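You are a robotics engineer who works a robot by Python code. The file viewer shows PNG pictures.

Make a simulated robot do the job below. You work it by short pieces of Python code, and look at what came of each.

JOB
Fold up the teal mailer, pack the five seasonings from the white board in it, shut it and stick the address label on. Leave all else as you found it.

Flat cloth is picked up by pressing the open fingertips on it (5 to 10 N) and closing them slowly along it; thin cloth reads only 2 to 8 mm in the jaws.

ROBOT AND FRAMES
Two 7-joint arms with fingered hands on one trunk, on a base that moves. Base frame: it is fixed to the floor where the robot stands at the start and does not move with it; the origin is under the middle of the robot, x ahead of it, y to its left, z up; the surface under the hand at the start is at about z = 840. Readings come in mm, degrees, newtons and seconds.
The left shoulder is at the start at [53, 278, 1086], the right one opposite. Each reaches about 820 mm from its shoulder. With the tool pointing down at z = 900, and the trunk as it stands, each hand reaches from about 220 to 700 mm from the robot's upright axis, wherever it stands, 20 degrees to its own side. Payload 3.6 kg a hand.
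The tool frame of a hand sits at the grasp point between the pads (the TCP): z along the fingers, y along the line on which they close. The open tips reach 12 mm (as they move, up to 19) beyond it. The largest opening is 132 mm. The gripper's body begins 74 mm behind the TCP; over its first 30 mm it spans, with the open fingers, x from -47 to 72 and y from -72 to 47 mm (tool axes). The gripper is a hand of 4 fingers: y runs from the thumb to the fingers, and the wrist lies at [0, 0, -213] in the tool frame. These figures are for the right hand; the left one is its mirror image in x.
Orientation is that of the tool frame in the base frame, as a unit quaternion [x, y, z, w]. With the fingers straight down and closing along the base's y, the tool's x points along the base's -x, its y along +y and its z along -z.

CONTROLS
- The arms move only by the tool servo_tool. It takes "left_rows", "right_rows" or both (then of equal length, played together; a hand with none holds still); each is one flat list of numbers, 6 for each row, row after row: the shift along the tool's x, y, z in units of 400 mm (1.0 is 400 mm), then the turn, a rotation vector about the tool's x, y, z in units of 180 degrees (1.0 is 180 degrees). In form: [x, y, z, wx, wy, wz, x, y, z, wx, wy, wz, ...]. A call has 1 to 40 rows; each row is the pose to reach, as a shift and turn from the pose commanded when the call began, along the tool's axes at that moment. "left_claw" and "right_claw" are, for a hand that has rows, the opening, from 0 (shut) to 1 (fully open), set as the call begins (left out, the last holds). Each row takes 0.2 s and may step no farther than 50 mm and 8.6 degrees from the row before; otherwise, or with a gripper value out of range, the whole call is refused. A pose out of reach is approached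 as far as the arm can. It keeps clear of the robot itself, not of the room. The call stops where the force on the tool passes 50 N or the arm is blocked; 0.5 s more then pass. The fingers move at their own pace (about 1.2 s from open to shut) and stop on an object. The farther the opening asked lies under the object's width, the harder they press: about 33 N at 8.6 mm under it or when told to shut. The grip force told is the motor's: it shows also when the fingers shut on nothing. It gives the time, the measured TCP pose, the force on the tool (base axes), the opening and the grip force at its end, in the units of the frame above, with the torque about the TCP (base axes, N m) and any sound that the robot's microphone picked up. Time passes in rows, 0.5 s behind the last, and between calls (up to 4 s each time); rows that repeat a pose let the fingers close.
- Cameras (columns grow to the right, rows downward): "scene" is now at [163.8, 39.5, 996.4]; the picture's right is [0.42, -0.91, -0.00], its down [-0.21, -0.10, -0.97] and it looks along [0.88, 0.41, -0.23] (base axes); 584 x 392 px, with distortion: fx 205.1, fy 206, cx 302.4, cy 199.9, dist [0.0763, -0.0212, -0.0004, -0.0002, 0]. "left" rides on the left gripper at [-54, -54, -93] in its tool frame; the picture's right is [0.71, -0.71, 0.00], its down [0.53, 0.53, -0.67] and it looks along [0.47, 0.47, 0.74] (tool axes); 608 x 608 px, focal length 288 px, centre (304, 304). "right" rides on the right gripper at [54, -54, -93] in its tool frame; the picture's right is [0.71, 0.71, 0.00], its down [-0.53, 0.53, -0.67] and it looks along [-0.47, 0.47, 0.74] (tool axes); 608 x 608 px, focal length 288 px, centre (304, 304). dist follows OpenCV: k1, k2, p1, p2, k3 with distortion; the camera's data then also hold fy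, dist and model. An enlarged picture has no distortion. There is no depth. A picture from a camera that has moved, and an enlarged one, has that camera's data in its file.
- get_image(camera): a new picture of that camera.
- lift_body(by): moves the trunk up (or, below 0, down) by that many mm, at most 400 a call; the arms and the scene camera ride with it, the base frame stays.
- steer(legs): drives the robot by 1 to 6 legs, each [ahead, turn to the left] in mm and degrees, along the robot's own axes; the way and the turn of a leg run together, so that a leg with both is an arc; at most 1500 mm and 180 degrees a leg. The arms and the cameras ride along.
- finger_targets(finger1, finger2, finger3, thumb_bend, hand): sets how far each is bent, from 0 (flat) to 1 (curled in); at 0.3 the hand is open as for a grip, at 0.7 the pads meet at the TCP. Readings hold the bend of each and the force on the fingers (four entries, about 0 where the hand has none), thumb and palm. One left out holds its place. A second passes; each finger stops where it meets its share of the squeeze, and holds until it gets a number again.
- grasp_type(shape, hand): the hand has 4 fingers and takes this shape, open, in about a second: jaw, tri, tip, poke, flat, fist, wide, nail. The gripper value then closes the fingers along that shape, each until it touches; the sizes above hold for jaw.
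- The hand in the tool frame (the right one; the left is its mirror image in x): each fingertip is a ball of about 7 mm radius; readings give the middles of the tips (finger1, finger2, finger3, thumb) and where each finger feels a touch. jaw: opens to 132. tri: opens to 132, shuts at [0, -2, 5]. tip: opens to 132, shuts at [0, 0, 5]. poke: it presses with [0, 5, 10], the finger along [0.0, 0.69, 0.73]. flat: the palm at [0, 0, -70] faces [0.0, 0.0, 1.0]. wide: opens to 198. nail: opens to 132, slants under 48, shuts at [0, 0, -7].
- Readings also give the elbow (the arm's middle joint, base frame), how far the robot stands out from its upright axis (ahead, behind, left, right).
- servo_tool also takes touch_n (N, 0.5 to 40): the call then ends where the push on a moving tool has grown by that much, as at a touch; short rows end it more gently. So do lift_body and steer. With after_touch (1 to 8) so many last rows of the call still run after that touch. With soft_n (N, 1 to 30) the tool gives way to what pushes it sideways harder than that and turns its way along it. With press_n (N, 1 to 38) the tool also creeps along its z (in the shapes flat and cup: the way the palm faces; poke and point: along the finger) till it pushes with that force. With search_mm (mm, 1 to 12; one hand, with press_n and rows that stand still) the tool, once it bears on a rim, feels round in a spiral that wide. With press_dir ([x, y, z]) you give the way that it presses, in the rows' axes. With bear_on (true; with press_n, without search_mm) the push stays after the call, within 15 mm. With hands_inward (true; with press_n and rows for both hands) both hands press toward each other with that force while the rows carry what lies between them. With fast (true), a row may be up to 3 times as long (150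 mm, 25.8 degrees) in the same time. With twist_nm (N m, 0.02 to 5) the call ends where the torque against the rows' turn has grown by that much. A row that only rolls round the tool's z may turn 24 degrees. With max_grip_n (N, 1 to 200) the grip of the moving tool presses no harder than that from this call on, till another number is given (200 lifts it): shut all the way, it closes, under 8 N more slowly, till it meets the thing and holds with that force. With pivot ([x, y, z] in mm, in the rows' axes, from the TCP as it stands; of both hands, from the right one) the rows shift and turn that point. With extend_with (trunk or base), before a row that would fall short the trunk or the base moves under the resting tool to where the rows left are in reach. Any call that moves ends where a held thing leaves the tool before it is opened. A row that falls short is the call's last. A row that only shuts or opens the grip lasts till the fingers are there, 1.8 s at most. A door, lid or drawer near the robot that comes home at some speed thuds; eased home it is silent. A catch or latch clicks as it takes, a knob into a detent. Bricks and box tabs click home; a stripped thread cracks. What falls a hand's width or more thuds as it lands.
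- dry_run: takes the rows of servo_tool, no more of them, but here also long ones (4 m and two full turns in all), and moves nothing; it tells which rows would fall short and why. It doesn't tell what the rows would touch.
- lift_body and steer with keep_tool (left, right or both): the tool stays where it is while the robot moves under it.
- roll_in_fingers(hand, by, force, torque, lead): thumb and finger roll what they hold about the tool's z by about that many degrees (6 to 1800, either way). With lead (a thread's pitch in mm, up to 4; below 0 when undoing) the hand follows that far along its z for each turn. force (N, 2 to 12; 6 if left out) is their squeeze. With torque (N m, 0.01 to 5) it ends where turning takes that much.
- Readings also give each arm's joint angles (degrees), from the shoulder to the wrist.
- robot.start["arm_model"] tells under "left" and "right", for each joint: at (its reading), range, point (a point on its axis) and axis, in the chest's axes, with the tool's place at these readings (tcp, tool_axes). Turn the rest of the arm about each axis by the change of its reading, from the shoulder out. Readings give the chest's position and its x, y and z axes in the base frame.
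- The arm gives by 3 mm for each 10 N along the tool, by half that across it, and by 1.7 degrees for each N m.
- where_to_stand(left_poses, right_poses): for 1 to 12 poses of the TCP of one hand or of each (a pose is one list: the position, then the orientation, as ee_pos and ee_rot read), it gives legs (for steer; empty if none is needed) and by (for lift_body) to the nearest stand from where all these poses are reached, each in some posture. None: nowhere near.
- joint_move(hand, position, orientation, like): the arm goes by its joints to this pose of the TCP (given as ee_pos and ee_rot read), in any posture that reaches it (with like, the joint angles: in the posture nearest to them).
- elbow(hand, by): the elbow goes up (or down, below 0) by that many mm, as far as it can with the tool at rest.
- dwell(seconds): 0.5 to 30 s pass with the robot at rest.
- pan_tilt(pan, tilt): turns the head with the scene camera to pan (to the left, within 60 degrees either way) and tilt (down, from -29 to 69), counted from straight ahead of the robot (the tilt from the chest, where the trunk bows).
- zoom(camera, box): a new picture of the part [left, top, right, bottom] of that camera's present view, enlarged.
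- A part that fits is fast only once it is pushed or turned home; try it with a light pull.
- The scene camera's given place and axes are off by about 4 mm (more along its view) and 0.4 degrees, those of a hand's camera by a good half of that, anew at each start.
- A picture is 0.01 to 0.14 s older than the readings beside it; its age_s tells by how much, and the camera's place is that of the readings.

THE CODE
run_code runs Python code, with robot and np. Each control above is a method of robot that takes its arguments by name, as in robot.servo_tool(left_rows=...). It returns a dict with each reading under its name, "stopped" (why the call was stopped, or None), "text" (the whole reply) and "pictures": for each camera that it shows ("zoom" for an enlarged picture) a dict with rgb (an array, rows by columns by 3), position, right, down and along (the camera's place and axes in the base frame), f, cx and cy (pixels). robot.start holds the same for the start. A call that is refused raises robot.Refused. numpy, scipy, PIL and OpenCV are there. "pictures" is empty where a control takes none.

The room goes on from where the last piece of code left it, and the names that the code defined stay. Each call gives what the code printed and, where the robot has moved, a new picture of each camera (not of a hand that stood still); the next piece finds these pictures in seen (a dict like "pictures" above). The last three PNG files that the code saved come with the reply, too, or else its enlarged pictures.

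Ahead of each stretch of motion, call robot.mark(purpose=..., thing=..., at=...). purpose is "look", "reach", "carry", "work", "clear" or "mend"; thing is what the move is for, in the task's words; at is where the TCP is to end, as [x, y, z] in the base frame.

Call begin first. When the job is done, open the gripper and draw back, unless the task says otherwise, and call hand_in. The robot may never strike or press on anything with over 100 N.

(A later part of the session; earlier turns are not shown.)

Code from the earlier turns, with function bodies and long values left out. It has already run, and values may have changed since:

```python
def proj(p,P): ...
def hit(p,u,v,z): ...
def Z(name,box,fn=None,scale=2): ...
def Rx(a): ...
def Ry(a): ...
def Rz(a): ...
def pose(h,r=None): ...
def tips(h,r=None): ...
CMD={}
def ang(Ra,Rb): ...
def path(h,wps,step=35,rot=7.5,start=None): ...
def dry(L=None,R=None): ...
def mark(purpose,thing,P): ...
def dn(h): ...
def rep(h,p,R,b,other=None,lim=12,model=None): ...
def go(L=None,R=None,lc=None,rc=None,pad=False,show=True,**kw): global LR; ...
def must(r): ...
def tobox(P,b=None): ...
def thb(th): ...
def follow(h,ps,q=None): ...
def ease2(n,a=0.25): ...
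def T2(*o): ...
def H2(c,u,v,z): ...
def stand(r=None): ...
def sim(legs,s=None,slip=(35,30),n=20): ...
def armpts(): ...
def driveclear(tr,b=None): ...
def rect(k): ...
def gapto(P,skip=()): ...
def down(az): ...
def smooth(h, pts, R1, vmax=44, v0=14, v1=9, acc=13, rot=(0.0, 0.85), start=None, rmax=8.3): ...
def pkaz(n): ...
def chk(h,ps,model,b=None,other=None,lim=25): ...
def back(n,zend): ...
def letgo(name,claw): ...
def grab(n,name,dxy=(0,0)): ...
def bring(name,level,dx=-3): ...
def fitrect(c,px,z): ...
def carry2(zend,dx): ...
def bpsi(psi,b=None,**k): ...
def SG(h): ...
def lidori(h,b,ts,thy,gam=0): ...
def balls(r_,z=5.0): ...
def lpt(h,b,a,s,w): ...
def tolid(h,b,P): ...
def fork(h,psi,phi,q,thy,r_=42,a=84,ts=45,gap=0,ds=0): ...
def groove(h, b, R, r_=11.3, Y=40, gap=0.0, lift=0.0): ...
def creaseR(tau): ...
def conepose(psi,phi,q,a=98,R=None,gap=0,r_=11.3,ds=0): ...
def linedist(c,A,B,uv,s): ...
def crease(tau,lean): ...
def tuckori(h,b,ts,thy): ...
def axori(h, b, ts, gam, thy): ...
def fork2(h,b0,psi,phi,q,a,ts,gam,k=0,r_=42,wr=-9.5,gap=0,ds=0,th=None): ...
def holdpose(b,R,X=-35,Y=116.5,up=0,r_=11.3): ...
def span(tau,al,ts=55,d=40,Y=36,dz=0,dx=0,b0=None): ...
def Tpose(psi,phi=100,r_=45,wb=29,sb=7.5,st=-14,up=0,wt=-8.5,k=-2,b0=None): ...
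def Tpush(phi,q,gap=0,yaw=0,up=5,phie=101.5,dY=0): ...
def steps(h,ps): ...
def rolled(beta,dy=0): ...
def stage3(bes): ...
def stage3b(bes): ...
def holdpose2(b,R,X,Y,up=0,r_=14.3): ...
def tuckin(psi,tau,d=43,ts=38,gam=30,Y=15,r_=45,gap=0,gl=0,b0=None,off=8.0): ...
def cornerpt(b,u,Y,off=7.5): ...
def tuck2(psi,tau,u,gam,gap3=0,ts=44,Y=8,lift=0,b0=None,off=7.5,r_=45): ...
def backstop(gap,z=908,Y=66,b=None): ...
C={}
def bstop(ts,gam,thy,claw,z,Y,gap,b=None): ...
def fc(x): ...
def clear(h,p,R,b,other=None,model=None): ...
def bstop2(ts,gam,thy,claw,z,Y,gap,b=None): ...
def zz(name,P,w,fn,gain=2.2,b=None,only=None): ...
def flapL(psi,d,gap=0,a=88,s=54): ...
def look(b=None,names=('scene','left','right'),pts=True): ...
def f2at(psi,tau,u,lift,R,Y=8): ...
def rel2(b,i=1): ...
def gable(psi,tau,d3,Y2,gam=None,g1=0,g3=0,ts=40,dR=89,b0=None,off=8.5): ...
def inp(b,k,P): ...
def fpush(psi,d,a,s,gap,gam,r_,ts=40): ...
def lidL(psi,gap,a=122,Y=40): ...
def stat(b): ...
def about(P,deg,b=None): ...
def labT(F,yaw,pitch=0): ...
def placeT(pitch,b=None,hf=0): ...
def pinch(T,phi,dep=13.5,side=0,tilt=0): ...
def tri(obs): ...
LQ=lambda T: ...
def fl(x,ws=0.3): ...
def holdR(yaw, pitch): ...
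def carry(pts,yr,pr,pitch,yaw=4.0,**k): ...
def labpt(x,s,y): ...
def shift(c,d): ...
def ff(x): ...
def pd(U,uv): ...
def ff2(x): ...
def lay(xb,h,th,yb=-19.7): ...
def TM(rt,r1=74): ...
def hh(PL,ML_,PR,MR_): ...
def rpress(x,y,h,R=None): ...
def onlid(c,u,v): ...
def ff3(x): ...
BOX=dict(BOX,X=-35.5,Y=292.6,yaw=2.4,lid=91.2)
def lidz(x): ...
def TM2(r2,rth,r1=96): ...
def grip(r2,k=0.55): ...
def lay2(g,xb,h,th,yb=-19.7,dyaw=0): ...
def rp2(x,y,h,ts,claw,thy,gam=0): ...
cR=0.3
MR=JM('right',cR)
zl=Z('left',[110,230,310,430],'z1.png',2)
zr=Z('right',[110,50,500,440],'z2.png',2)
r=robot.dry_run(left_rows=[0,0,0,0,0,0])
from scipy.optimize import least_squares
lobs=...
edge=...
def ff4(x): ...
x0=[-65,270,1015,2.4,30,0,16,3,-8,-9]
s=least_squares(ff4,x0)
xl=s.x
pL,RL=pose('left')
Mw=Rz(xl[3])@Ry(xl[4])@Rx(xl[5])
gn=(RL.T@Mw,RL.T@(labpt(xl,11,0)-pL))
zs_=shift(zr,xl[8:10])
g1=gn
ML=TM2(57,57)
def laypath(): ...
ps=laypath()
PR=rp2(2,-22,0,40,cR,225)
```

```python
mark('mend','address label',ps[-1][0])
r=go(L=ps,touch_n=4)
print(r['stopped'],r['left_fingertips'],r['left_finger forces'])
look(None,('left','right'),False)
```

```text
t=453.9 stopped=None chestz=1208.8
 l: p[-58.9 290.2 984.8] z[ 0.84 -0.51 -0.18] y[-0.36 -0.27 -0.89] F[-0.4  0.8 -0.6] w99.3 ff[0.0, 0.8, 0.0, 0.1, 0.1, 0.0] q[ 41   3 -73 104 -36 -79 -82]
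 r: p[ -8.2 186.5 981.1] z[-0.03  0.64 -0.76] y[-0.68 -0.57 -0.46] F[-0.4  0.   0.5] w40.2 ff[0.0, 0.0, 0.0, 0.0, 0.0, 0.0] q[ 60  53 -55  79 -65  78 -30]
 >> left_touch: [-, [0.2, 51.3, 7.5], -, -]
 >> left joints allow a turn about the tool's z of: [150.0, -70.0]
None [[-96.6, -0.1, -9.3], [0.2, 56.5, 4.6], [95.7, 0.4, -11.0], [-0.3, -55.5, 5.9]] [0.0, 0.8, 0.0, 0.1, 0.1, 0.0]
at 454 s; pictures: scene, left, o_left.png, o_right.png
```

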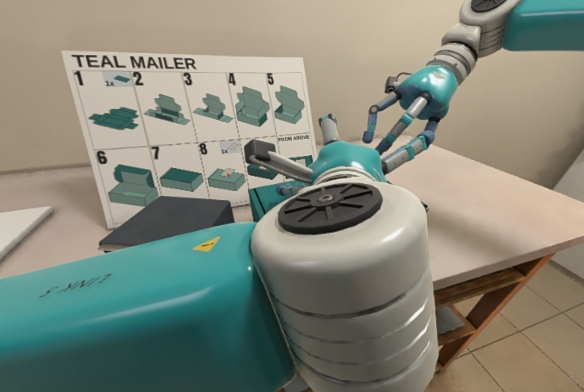

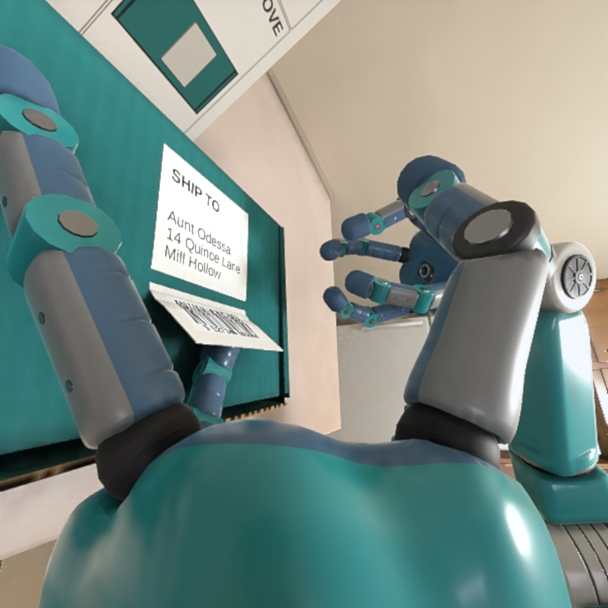

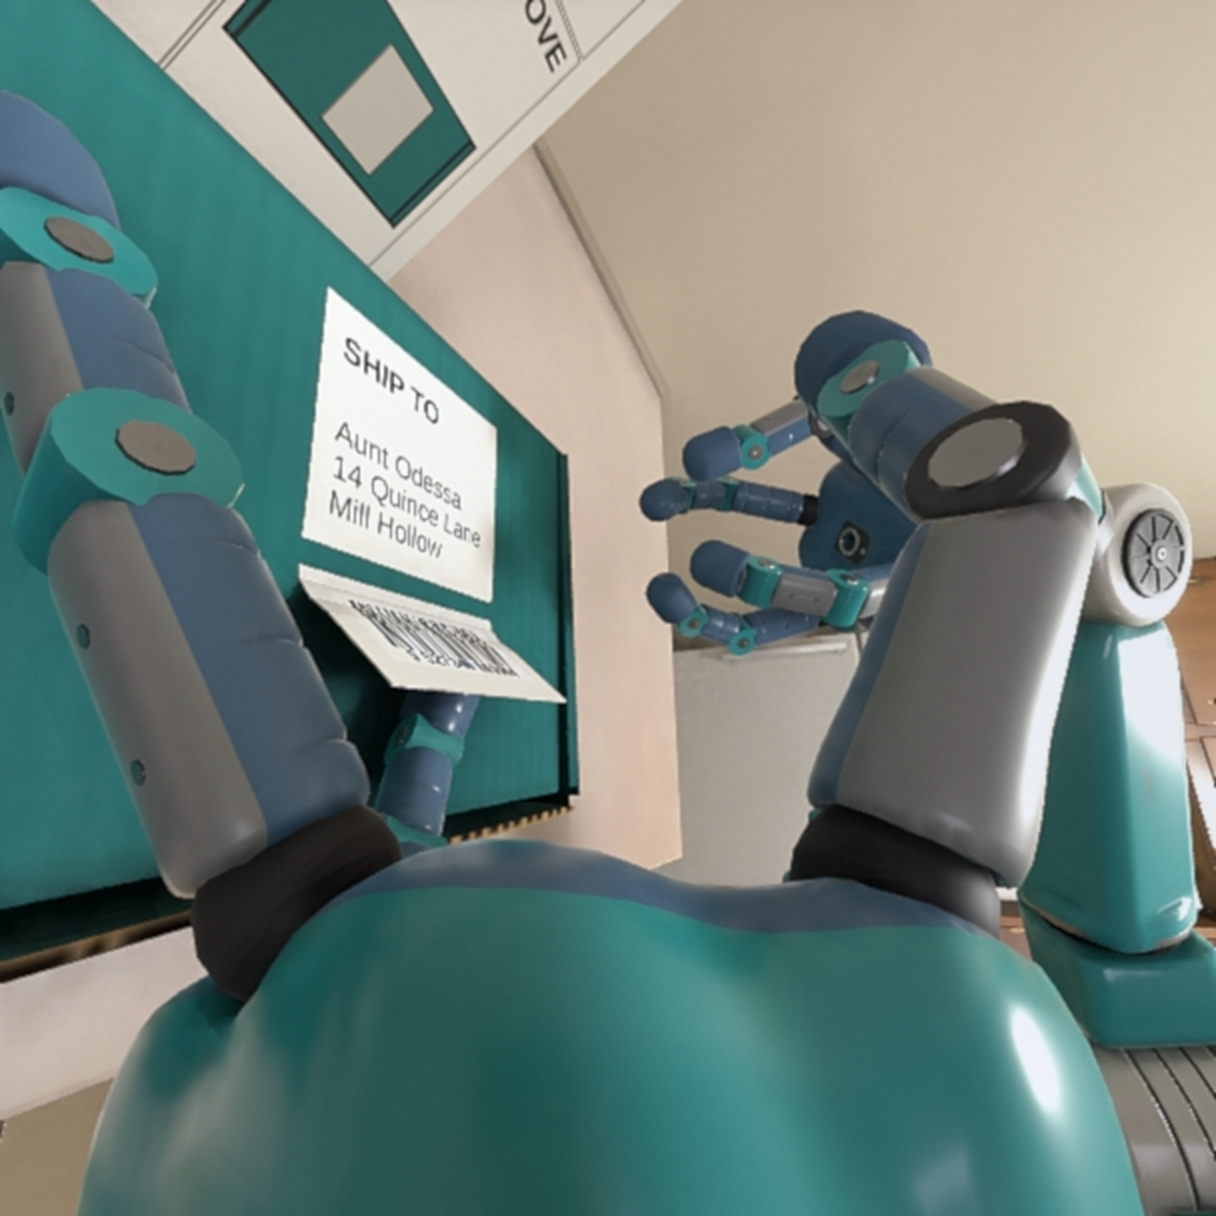

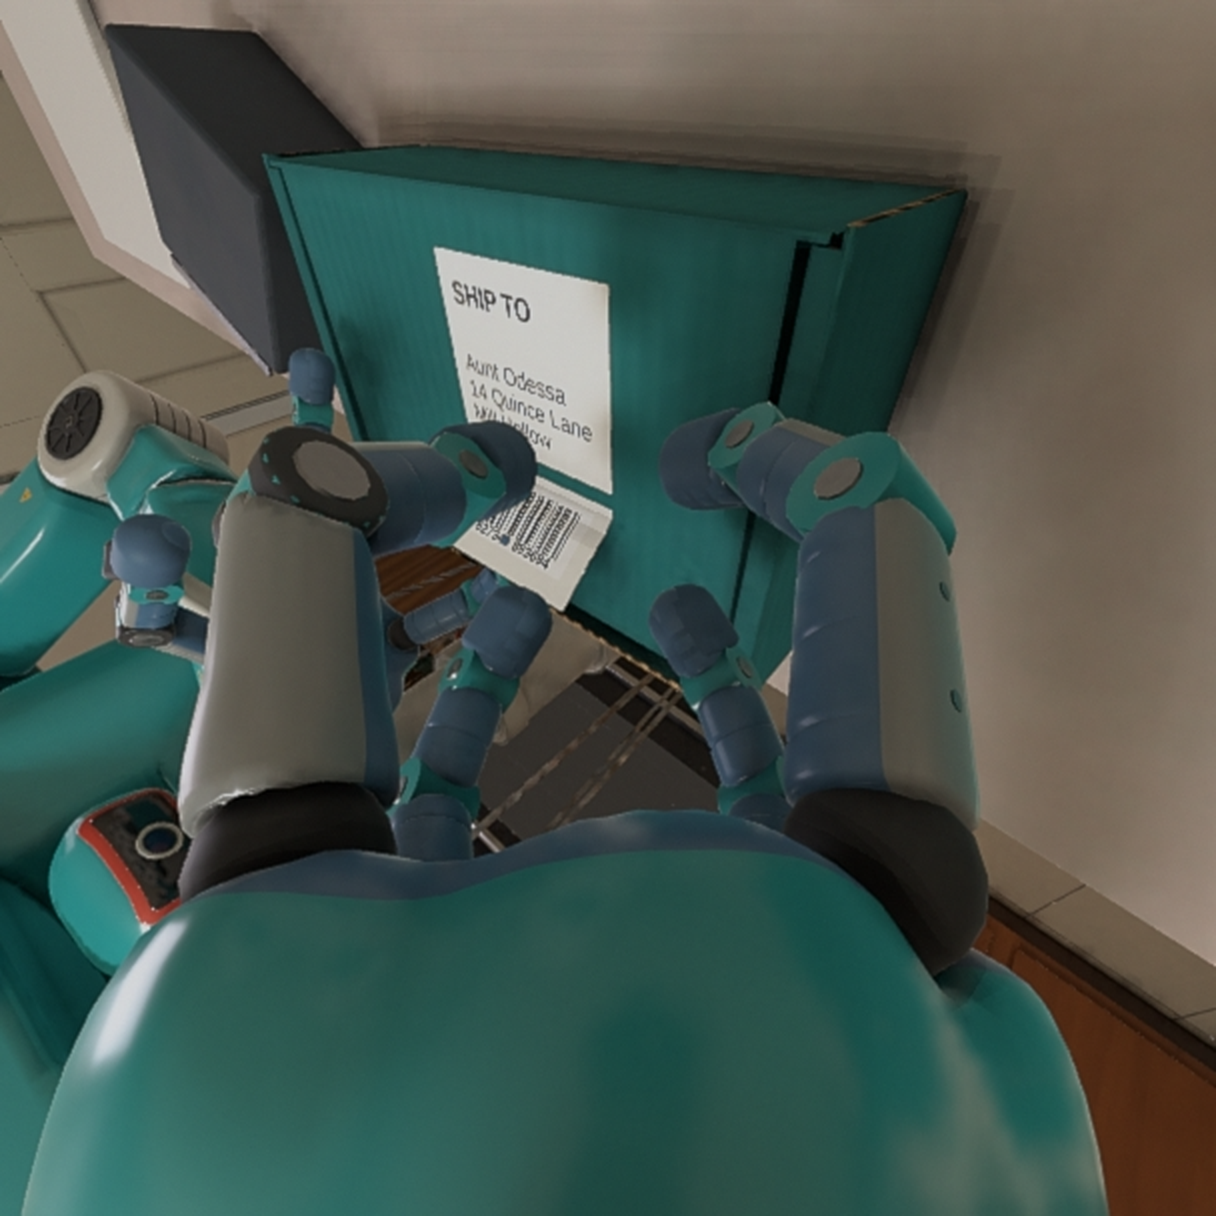

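```python
zl=Z('left',[130,130,310,360],'zl.png',2)
zr=Z('right',[190,100,400,320],'zr.png',2)
print(zl['rgb'].shape,zr['rgb'].shape)
for nm,c,uv in (('BL',C['left'],(328,287)),('BR',C['left'],(497,428)),('mL',C['left'],(302,535)),('mR',C['left'],(492,601)),('hL',C['left'],(300,565)),('hR',C['left'],(490,620)),('BL',C['right'],(434,247)),('BR',C['right'],(608,286)),('mR',C['right'],(612,493)),('hR',C['right'],(613,511))):
    c2=c if c is C['left'] else shift(c,np.array([0,-5.5])*c['f']/zs_['f'])
    print(nm,onlid(c2,*uv))
```

```text
(608, 608, 3) (608, 608, 3)
BL [59.5 14.4]
BR [ 60.4 -62.8]
mL [-6.5 15.1]
mR [ -6.2 -61.9]
hL [-13.5  14.9]
hR [-13.1 -61. ]
BL [57.4 20.4]
BR [ 57.3 -56.8]
mR [ -8.6 -57.1]
hR [-16.  -57.4]
at 454 s; pictures: zl.png, zr.png
```

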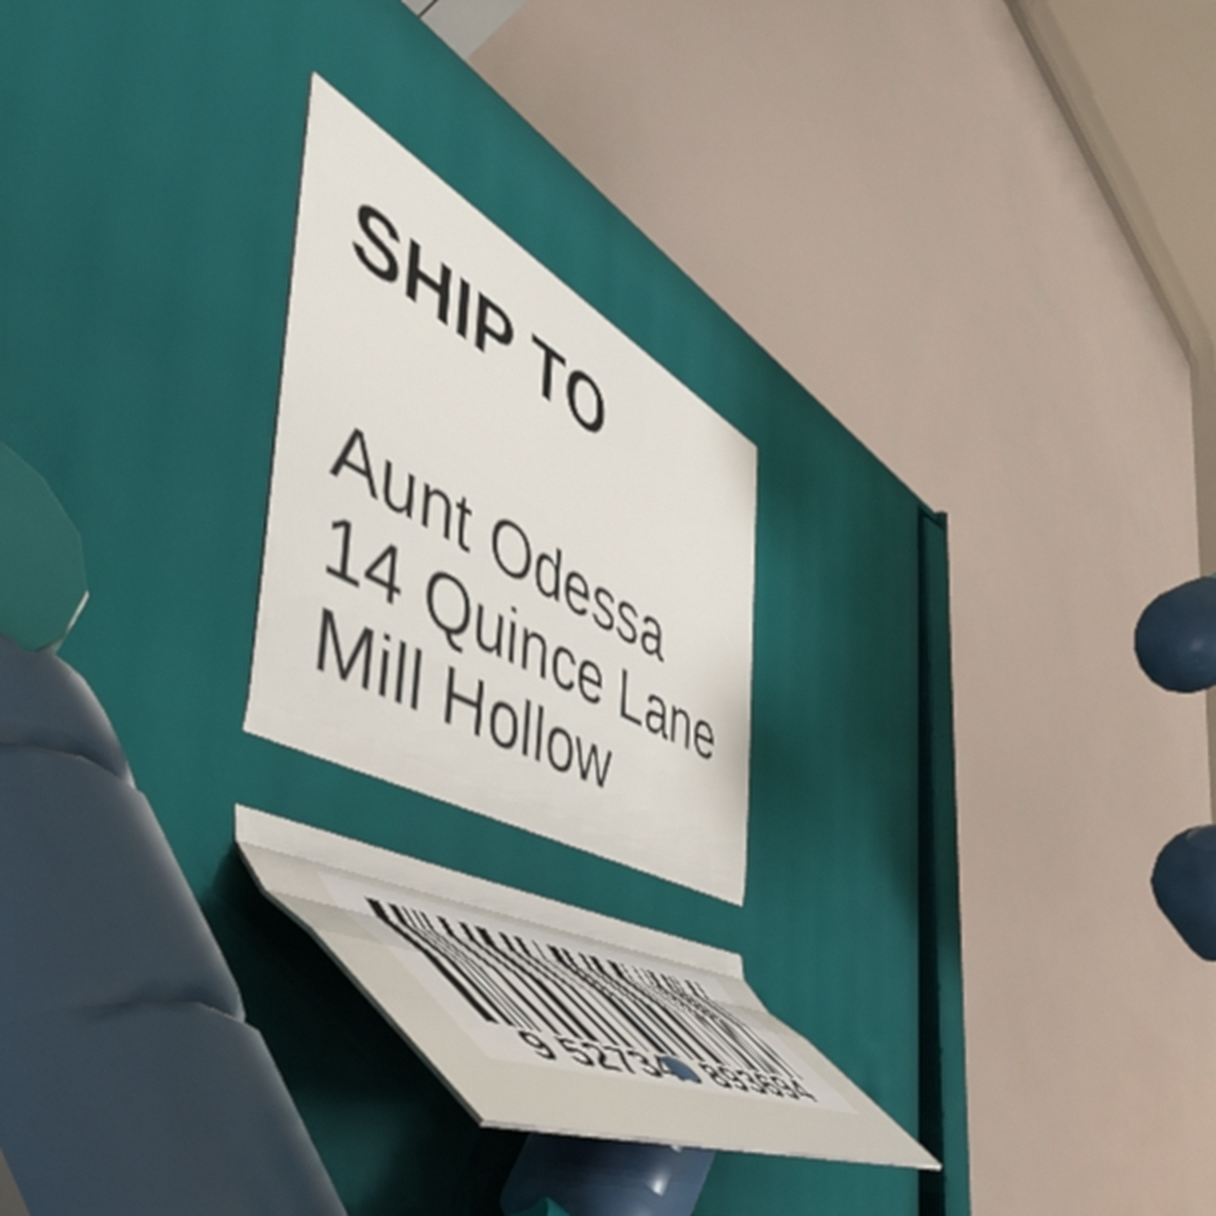

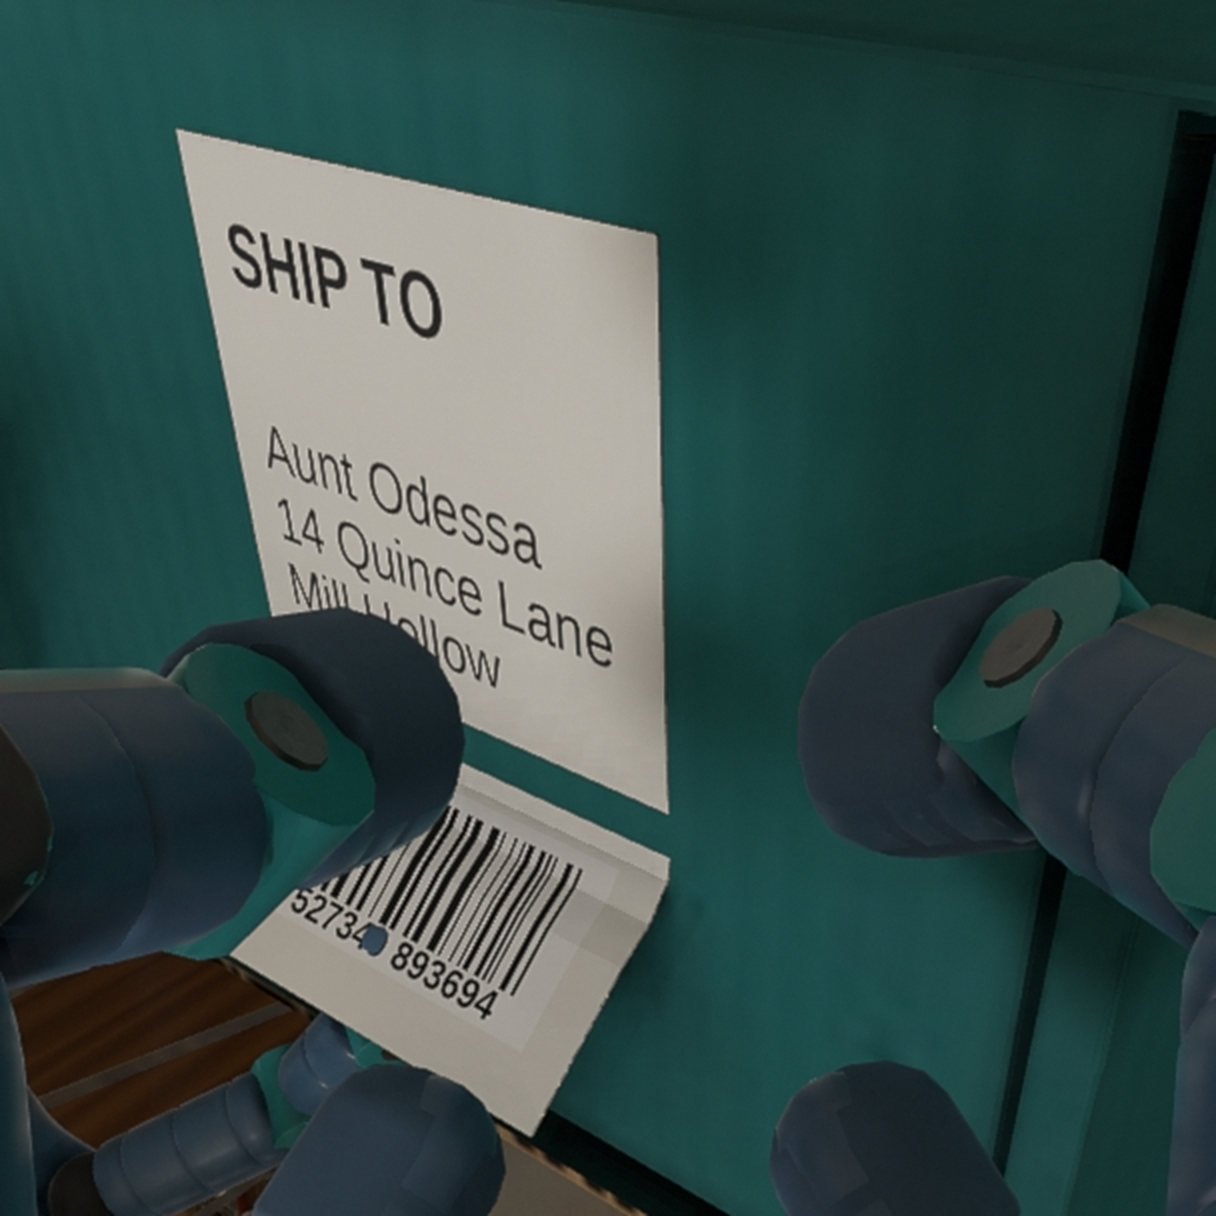

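```python
PR=rp2(1,-21,7,40,cR,225)
mid=rp2(2,-50,26,40,cR,225)
ps=smooth('right',[mid[0],PR[0]],PR[1],vmax=30,v0=12,v1=6,acc=10)
print(steps('right',ps));chk('right',ps,MR);print([hh(CMD['left'],ML,P,MR)[0] for P in ps])
d=dry(R=ps)
mark('work','address label',rp2(1,-21,0,40,cR,225)[0])
if 'every row' in d['text']:
    must(go(R=ps))
    print([tobox(t).round(1) for t in tips('right')])
    e=rp2(1,-21,0,40,cR,225)
    r=go(R=path('right',[(e[0],e[1],3.5)])+[e]*10,press_n=18,press_dir=dn('right'),bear_on=True)
    print(r['text'][:300]);print([tobox(t).round(1) for t in tips('right')])
```

```text
[(12, 0.0), (21, 0.0), (29, 0.1), (25, 0.1), (15, 0.0), (6, 0.0)]
6 rows [('lid', (5.2, 'f1d', 5))]
[48.3, 45.4, 40.3, 25.8, 24.1, 23.8]
every row is in reach
right fingertips at the last pose, as now bent (base frame): [[474.0, 222.0, 935.0], [440.0, 208.0, 935.0], [429.0, 234.0, 959.0], [464.0, 249.0, 959.0]]
t=455.4 stopped=None chestz=1208.8
 l: p[-59.  290.2 984.8] z[ 0.84 -0.51 -0.18] y[-0.36 -0.27 -0.89] F[ 0.4 -0.8  0.5] w99.7 ff[0.1, 0.6, 0.0, 0.0, 0.0, 0.0] q[ 41   3 -73 104 -36 -79 -82]
 r: p[-14.8 289.9 950.6] z[-0.03  0.64 -0.77] y[-0.69 -0.58 -0.45] F[-0.1 -0.4  0.6] w40.2 ff[0.0, 0.1, 0.0, 0.0, 0.0, 0.0] q[ 61  44 -60  86 -72  68 -17]
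 >> left_touch: [-, [-0.2, 51.9, 7.9], -, -]
 >> right joints allow a turn about the tool's z of: [250.0, -150.0]
[array([ 38.7, -16.8,  93. ]), array([  2. , -17.2,  92.5]), array([  2.1,  10.6, 115.9]), array([ 39.2,  11.4, 116.1])]
t=458.5 stopped=None chestz=1207.4
 l: p[-60.7 291.8 985.4] z[ 0.84 -0.51 -0.18] y[-0.36 -0.27 -0.89] F[ 0.7 -0.7 -0.2] w99.5 ff[0.0, 0.1, 0.1, 0.0, 0.1, 0.0] q[ 41   3 -73 104 -36 -79 -82]
 r: p[-13.7 286.5 942.6] z[-0.02  0.65 -0.76] y[-0.68 -0.57 -0.47] F[-1.6  1.4 21. ] w39.9 ff[11.8, 8.7, 0.0, 0.0, 0.1, 0.1] q[ 60  44 -59  85 -72  67 -19]
 >> left_mean force: [0.45, -0.16, -0.49]
 >> right_mean force: [-0.79, -0.58, 19.07]
 >> right_still pressing with: 18
 >> right_touch: [[29.4, 3.8, 9.2], [4.0, 26.8, 10.9], -, -]
 >> right joints allow a turn about the tool's z of: [250.0, -150.0]
time: 458.5
left_ee_pos: [408.4, 213.6, 985.4]
left_ee_rot: [0.606, -0.472, 0.57, -0.292]
left_contact_force: [0.9, -0.4, -0.2]
left_mean force: [0.45, -0.16, -0.49]
left_wrist_torque: [-0.02, -0.05, 0.01]
left_grip_width: 99.5
left_gripper_force: 0.1
left_shape: tip
left_bend: [0.06, 0.4, 0.06, 0.4
[array([ 39.2, -19.5,  84.7]), array([  3.2, -20.4,  83.9]), array([  2.9,   7.1, 107.7]), array([ 40. ,   7.8, 108.7])]
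at 459 s; pictures: scene, right
```

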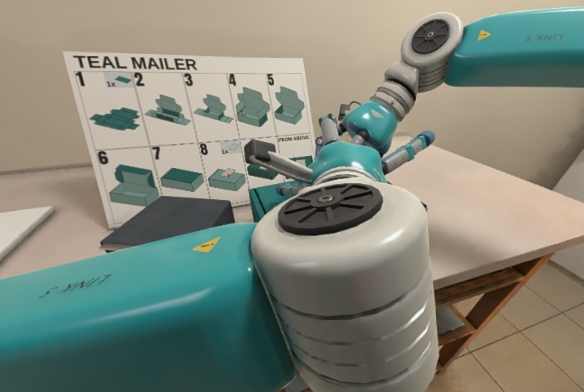

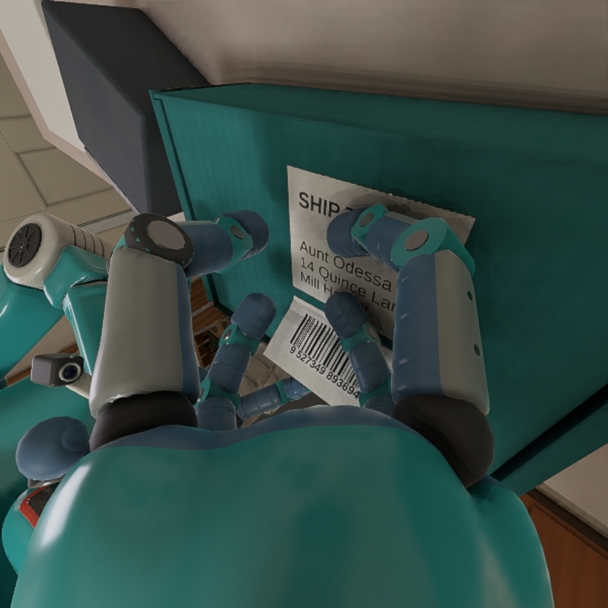

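```python
zl=Z('left',[130,200,310,400],'zl.png',2)
zr=Z('right',[230,270,390,430],'zr.png',2)
print(r['text'])
```

```text
time: 458.5
left_ee_pos: [408.4, 213.6, 985.4]
left_ee_rot: [0.606, -0.472, 0.57, -0.292]
left_contact_force: [0.9, -0.4, -0.2]
left_mean force: [0.45, -0.16, -0.49]
left_wrist_torque: [-0.02, -0.05, 0.01]
left_grip_width: 99.5
left_gripper_force: 0.1
left_shape: tip
left_bend: [0.06, 0.4, 0.06, 0.4]
left_finger forces: [0.0, 0.1, 0.1, 0.0, 0.1, 0.0]
left_fingertips: [[-96.6, -0.1, -9.3], [0.2, 56.5, 4.6], [95.7, 0.4, -11.0], [-0.3, -55.5, 5.9]]
left_joint angles: [40.9, 3.4, -73.2, 103.9, -36.1, -79.4, -82.2]
left_elbow: [168.3, 533.8, 970.9]
right_ee_pos: [454.2, 225.3, 942.6]
right_ee_rot: [0.922, -0.176, -0.188, -0.29]
right_contact_force: [-2.0, 0.7, 21.0]
right_mean force: [-0.79, -0.58, 19.07]
right_still pressing with: 18
right_wrist_torque: [-0.16, -0.11, 0.0]
right_grip_width: 39.9
right_gripper_force: 0.1
right_shape: jaw
right_bend: [0.59, 0.58, 0.58, 0.58]
right_finger forces: [11.8, 8.7, 0.0, 0.0, 0.1, 0.1]
right_fingertips: [[24.7, -0.2, 5.7], [-0.1, 25.9, 5.3], [-25.8, 0.2, 5.0], [-0.2, -26.6, 5.1]]
right_touch: [[29.4, 3.8, 9.2], [4.0, 26.8, 10.9], -, -]
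right_joint angles: [59.6, 44.0, -59.4, 85.1, -72.4, 66.8, -19.3]
right_elbow: [327.1, -131.1, 1121.3]
right joints allow a turn about the tool's z of: [250.0, -150.0]
trunk travel left (down, up): [-486.0, 190.0]
robot x, y, heading: [-25.6, 256.1, 8.3]
stands out: [591.0, 250.0, 345.0, 504.0]
chest position: [-24.0, 258.1, 1207.4]
chest axes: [[0.9902, 0.1389, -0.0116], [-0.1389, 0.9903, -0.0004], [0.0114, 0.002, 0.9999]]
head pan, tilt: [-8.1, 33.0]
at 459 s; pictures: zl.png, zr.png
```

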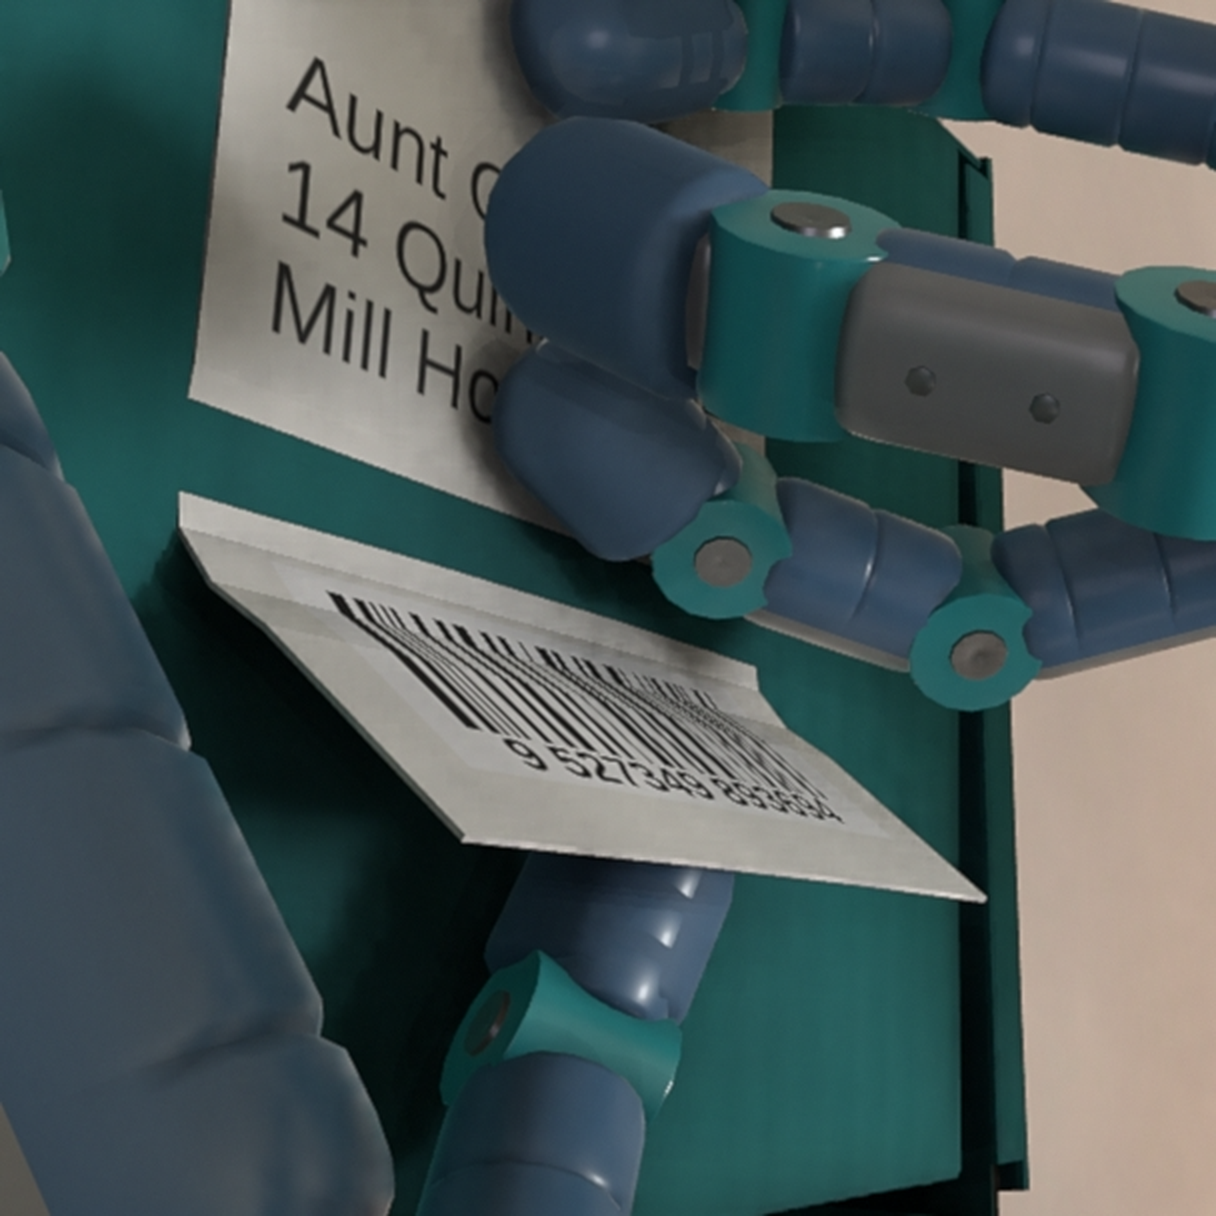

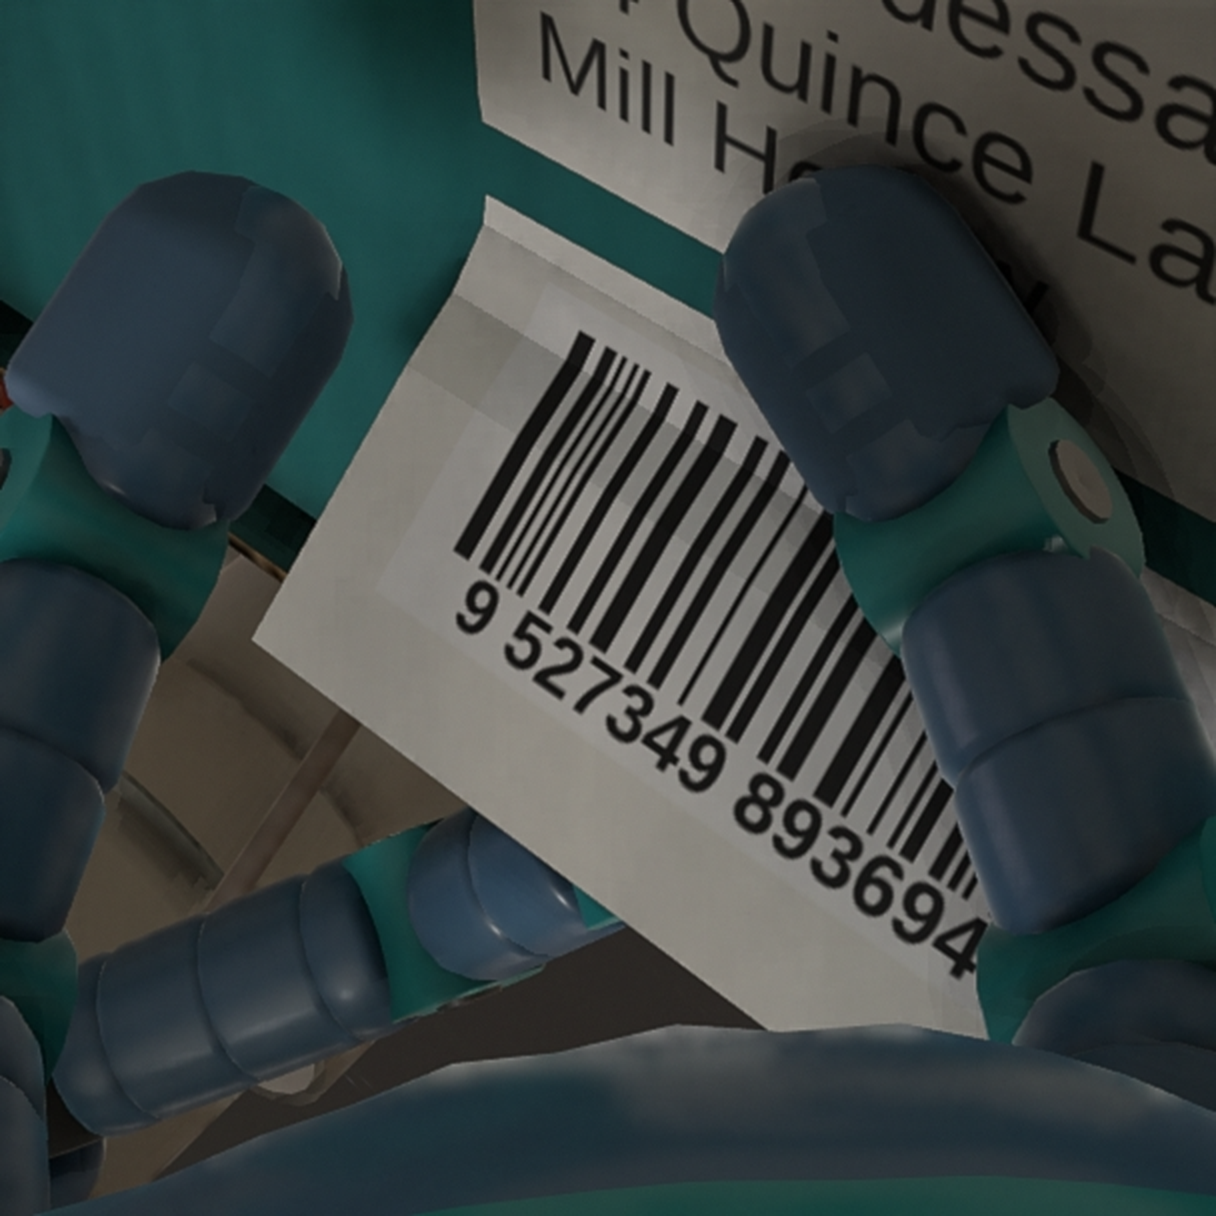

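```python
p0,R0=CMD['left'];ex=Rz(BOX['yaw'])[:,0]
ps=[(p0-ex*d+np.array([0,0,0.06*d]),R0) for d in (3,7,12,17,22,26)]
chk('left',ps,ML);d=dry(L=ps)
mark('clear','address label',ps[-1][0])
if 'every row' in d['text']:
    r=go(L=ps,touch_n=9)
    print(r['left_fingertips'])
    zl=Z('left',[110,200,330,420],'zl.png',2)
    zr=Z('right',[200,250,400,450],'zr.png',2)
```

```text
6 rows [('F', (8.7, 'f2p', 0)), ('lid', (10.2, 'f2d', 0)), ('tuck', (13.8, 'f2m', 0))]
every row is in reach
left fingertips at the last pose, as now bent (base frame): [[386.0, 293.0, 948.0], [377.0, 181.0, 935.0], [367.0, 120.0, 1029.0], [405.0, 225.0, 1036.0]]
t=460.7 stopped=None chestz=1207.4
 l: p[-84.7 291.1 986.2] z[ 0.84 -0.51 -0.18] y[-0.36 -0.27 -0.89] F[0.5 1.1 0. ] w99.4 ff[0.0, 0.1, 0.0, 0.1, 0.0, 0.0] q[ 40   2 -76 105 -38 -82 -83]
 r: p[-13.9 287.5 943. ] z[-0.02  0.65 -0.76] y[-0.68 -0.57 -0.47] F[-1.   1.3 19. ] w40.3 ff[11.4, 7.8, 0.1, 0.0, 0.1, 0.0] q[ 60  44 -59  85 -72  67 -19]
 >> right_still pressing with: 18
 >> right_touch: [[28.8, 3.5, 11.4], [3.5, 27.4, 13.2], -, -]
 >> left joints allow a turn about the tool's z of: [140.0, -60.0]
[[-96.6, -0.1, -9.3], [0.2, 56.5, 4.6], [95.7, 0.4, -11.0], [-0.3, -55.5, 5.9]]
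at 461 s; pictures: scene, left, zl.png, zr.png
```

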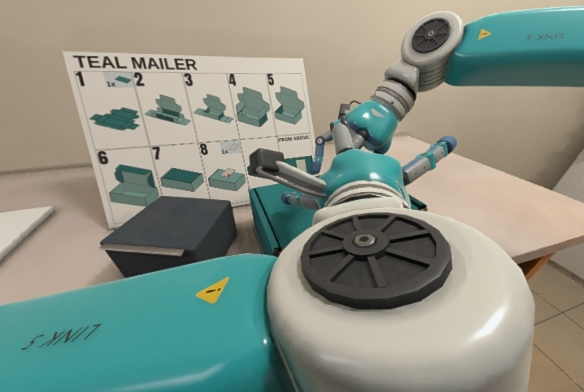

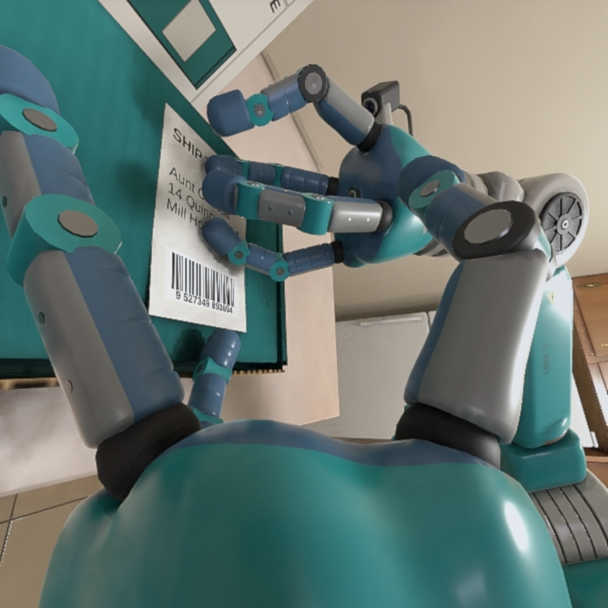

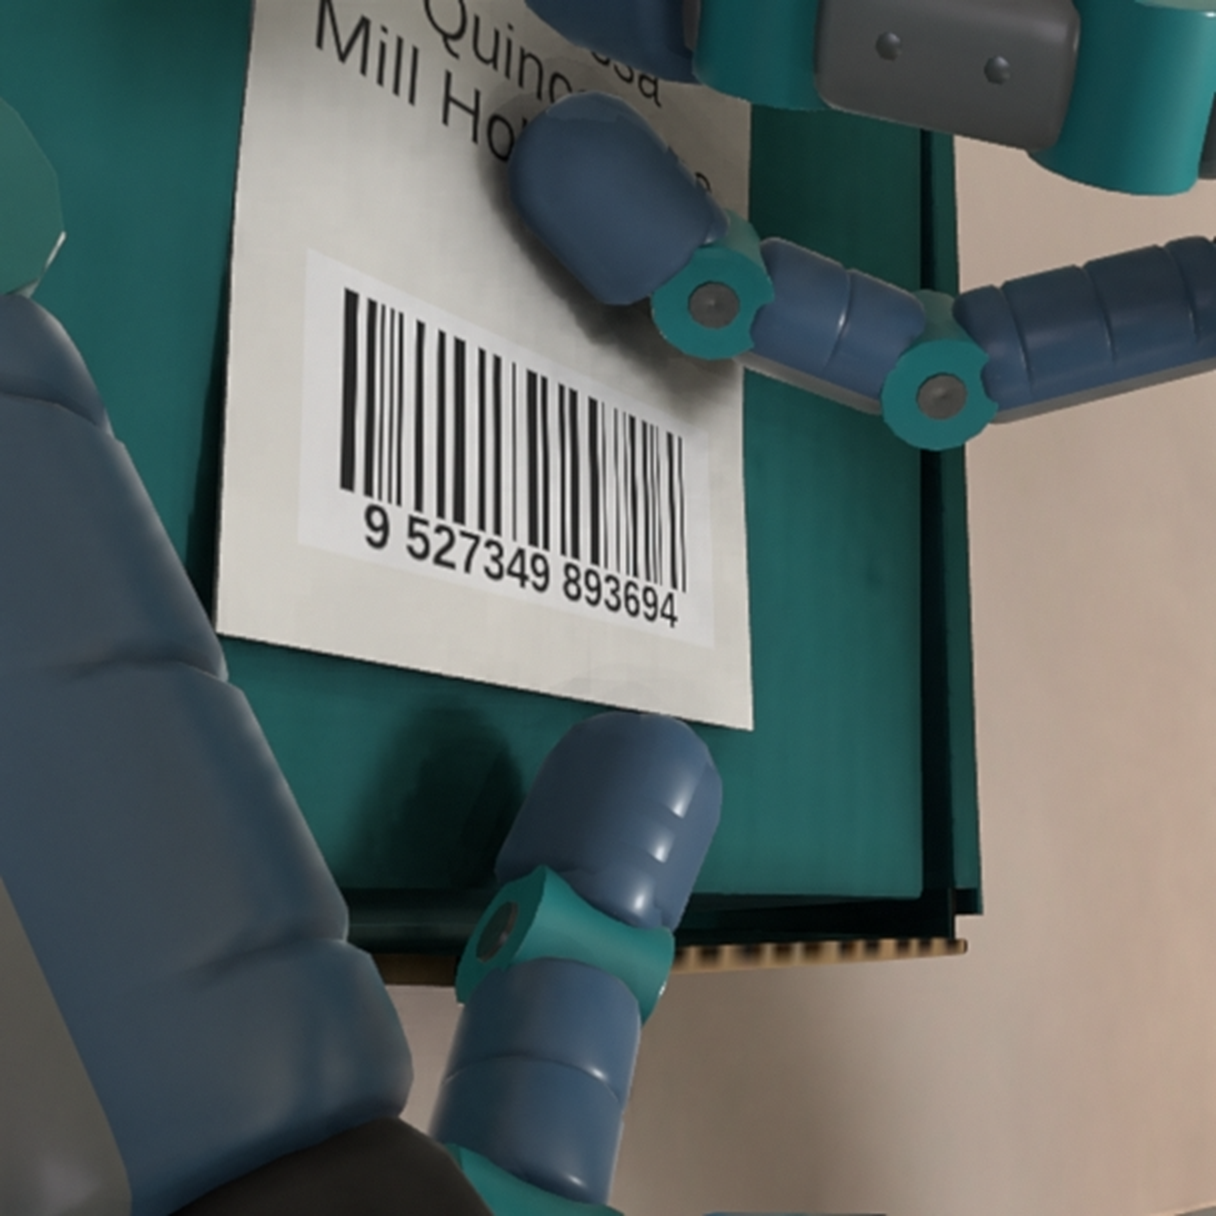

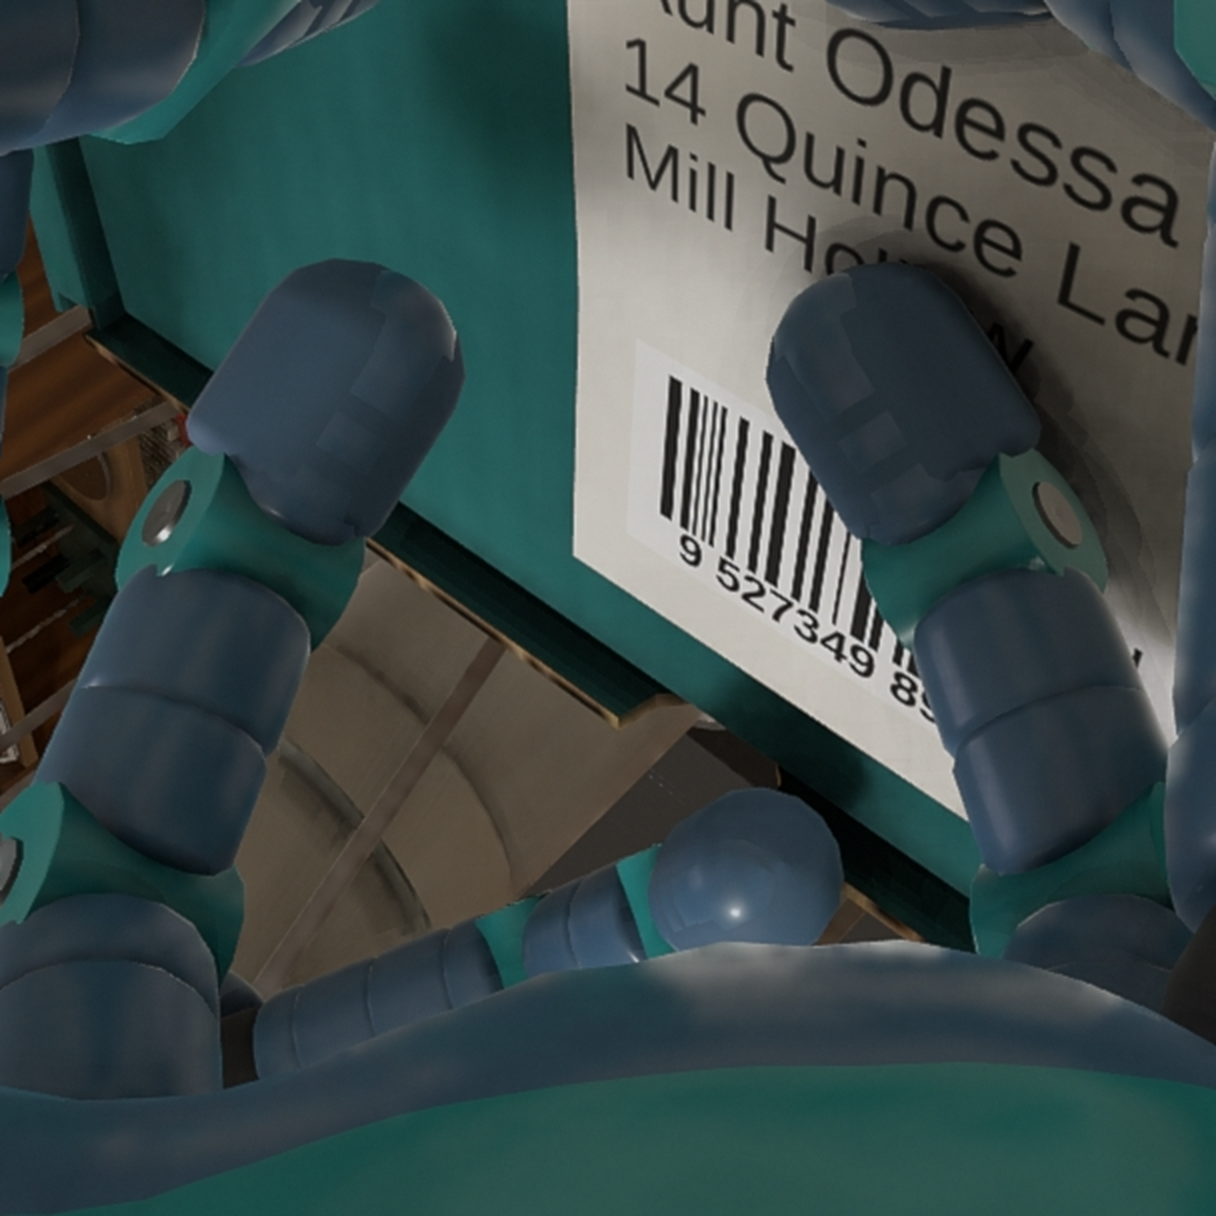

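```python
MLo=TM2(80,73)
Rf=holdR(-18,8)
ps=smooth('left',[(-93,325,1003),(-92,375,1020),(-80,445,1035),(-66,515,1040)],Rf,vmax=40,v0=12,v1=9)
print(steps('left',ps));chk('left',ps,ML,lim=40);chk('left',ps[3:],MLo,lim=60)
print([hh(P,MLo,CMD['right'],MR)[0] for P in ps])
print(np.array([f[0] for f in follow('left',ps)]).round(0))
d=dry(L=ps)
print([ (P[0]+P[1]@[0,80,0]).round(0) for P in ps])
```

```text
[(11, 2.1), (23, 4.4), (34, 6.6), (36, 7.0), (36, 7.0), (36, 7.0), (32, 4.7), (20, 0.0), (8, 0.0)]
9 rows [('F', (15.7, 'f2d', 0)), ('lid', (16.4, 'f2d', 0)), ('tuck', (18.0, 'f2d', 0)), ('tL', (34.1, 'f1d', 0)), ('iL', (34.4, 'f1d', 0)), ('dL', (36.0, 'f1d', 0)), ('sL', (38.5, 'f1d', 0))]
6 rows [('F', (21.1, 'f2d', 0)), ('lid', (23.5, 'f2d', 0)), ('tL', (23.9, 'f2m', 0)), ('iL', (24.5, 'f2m', 0)), ('tuck', (24.9, 'f2d', 0)), ('sL', (25.8, 'f2d', 1)), ('eFL', (27.1, 'f2m', 0)), ('dL', (31.6, 'f2d', 0))]
[56.7, 68.6, 72.6, 91.9, 118.2, 150.2, 180.3, 198.4, 205.8]
[[  40.    4.  -76.  109.  -37.  -82.  -85.]
 [  40.    9.  -77.  116.  -35.  -82.  -88.]
 [  41.   18.  -77.  125.  -32.  -78.  -91.]
 [  42.   29.  -77.  134.  -28.  -72.  -93.]
 [  44.   41.  -77.  139.  -25.  -63.  -92.]
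 [   5.   25.  -34.  141.   16.  -47. -161.]
 [   5.   33.  -28.  141.   31.  -41. -169.]
 [   4.   39.  -26.  141.   35.  -37. -169.]
 [   3.   41.  -25.  141.   37.  -35. -169.]]
every row is in reach
left fingertips at the last pose, as now bent (base frame): [[379.0, 499.0, 1032.0], [317.0, 420.0, 983.0], [255.0, 354.0, 1051.0], [340.0, 415.0, 1094.0]]
[array([-116.,  280.,  919.]), array([-120.,  304.,  928.]), array([-118.,  341.,  938.]), array([-114.,  382.,  947.]), array([-105.,  422.,  954.]), array([-94., 462., 958.]), array([-85., 496., 961.]), array([-81., 516., 961.]), array([-79., 524., 962.])]
at 461 s; pictures: scene
```

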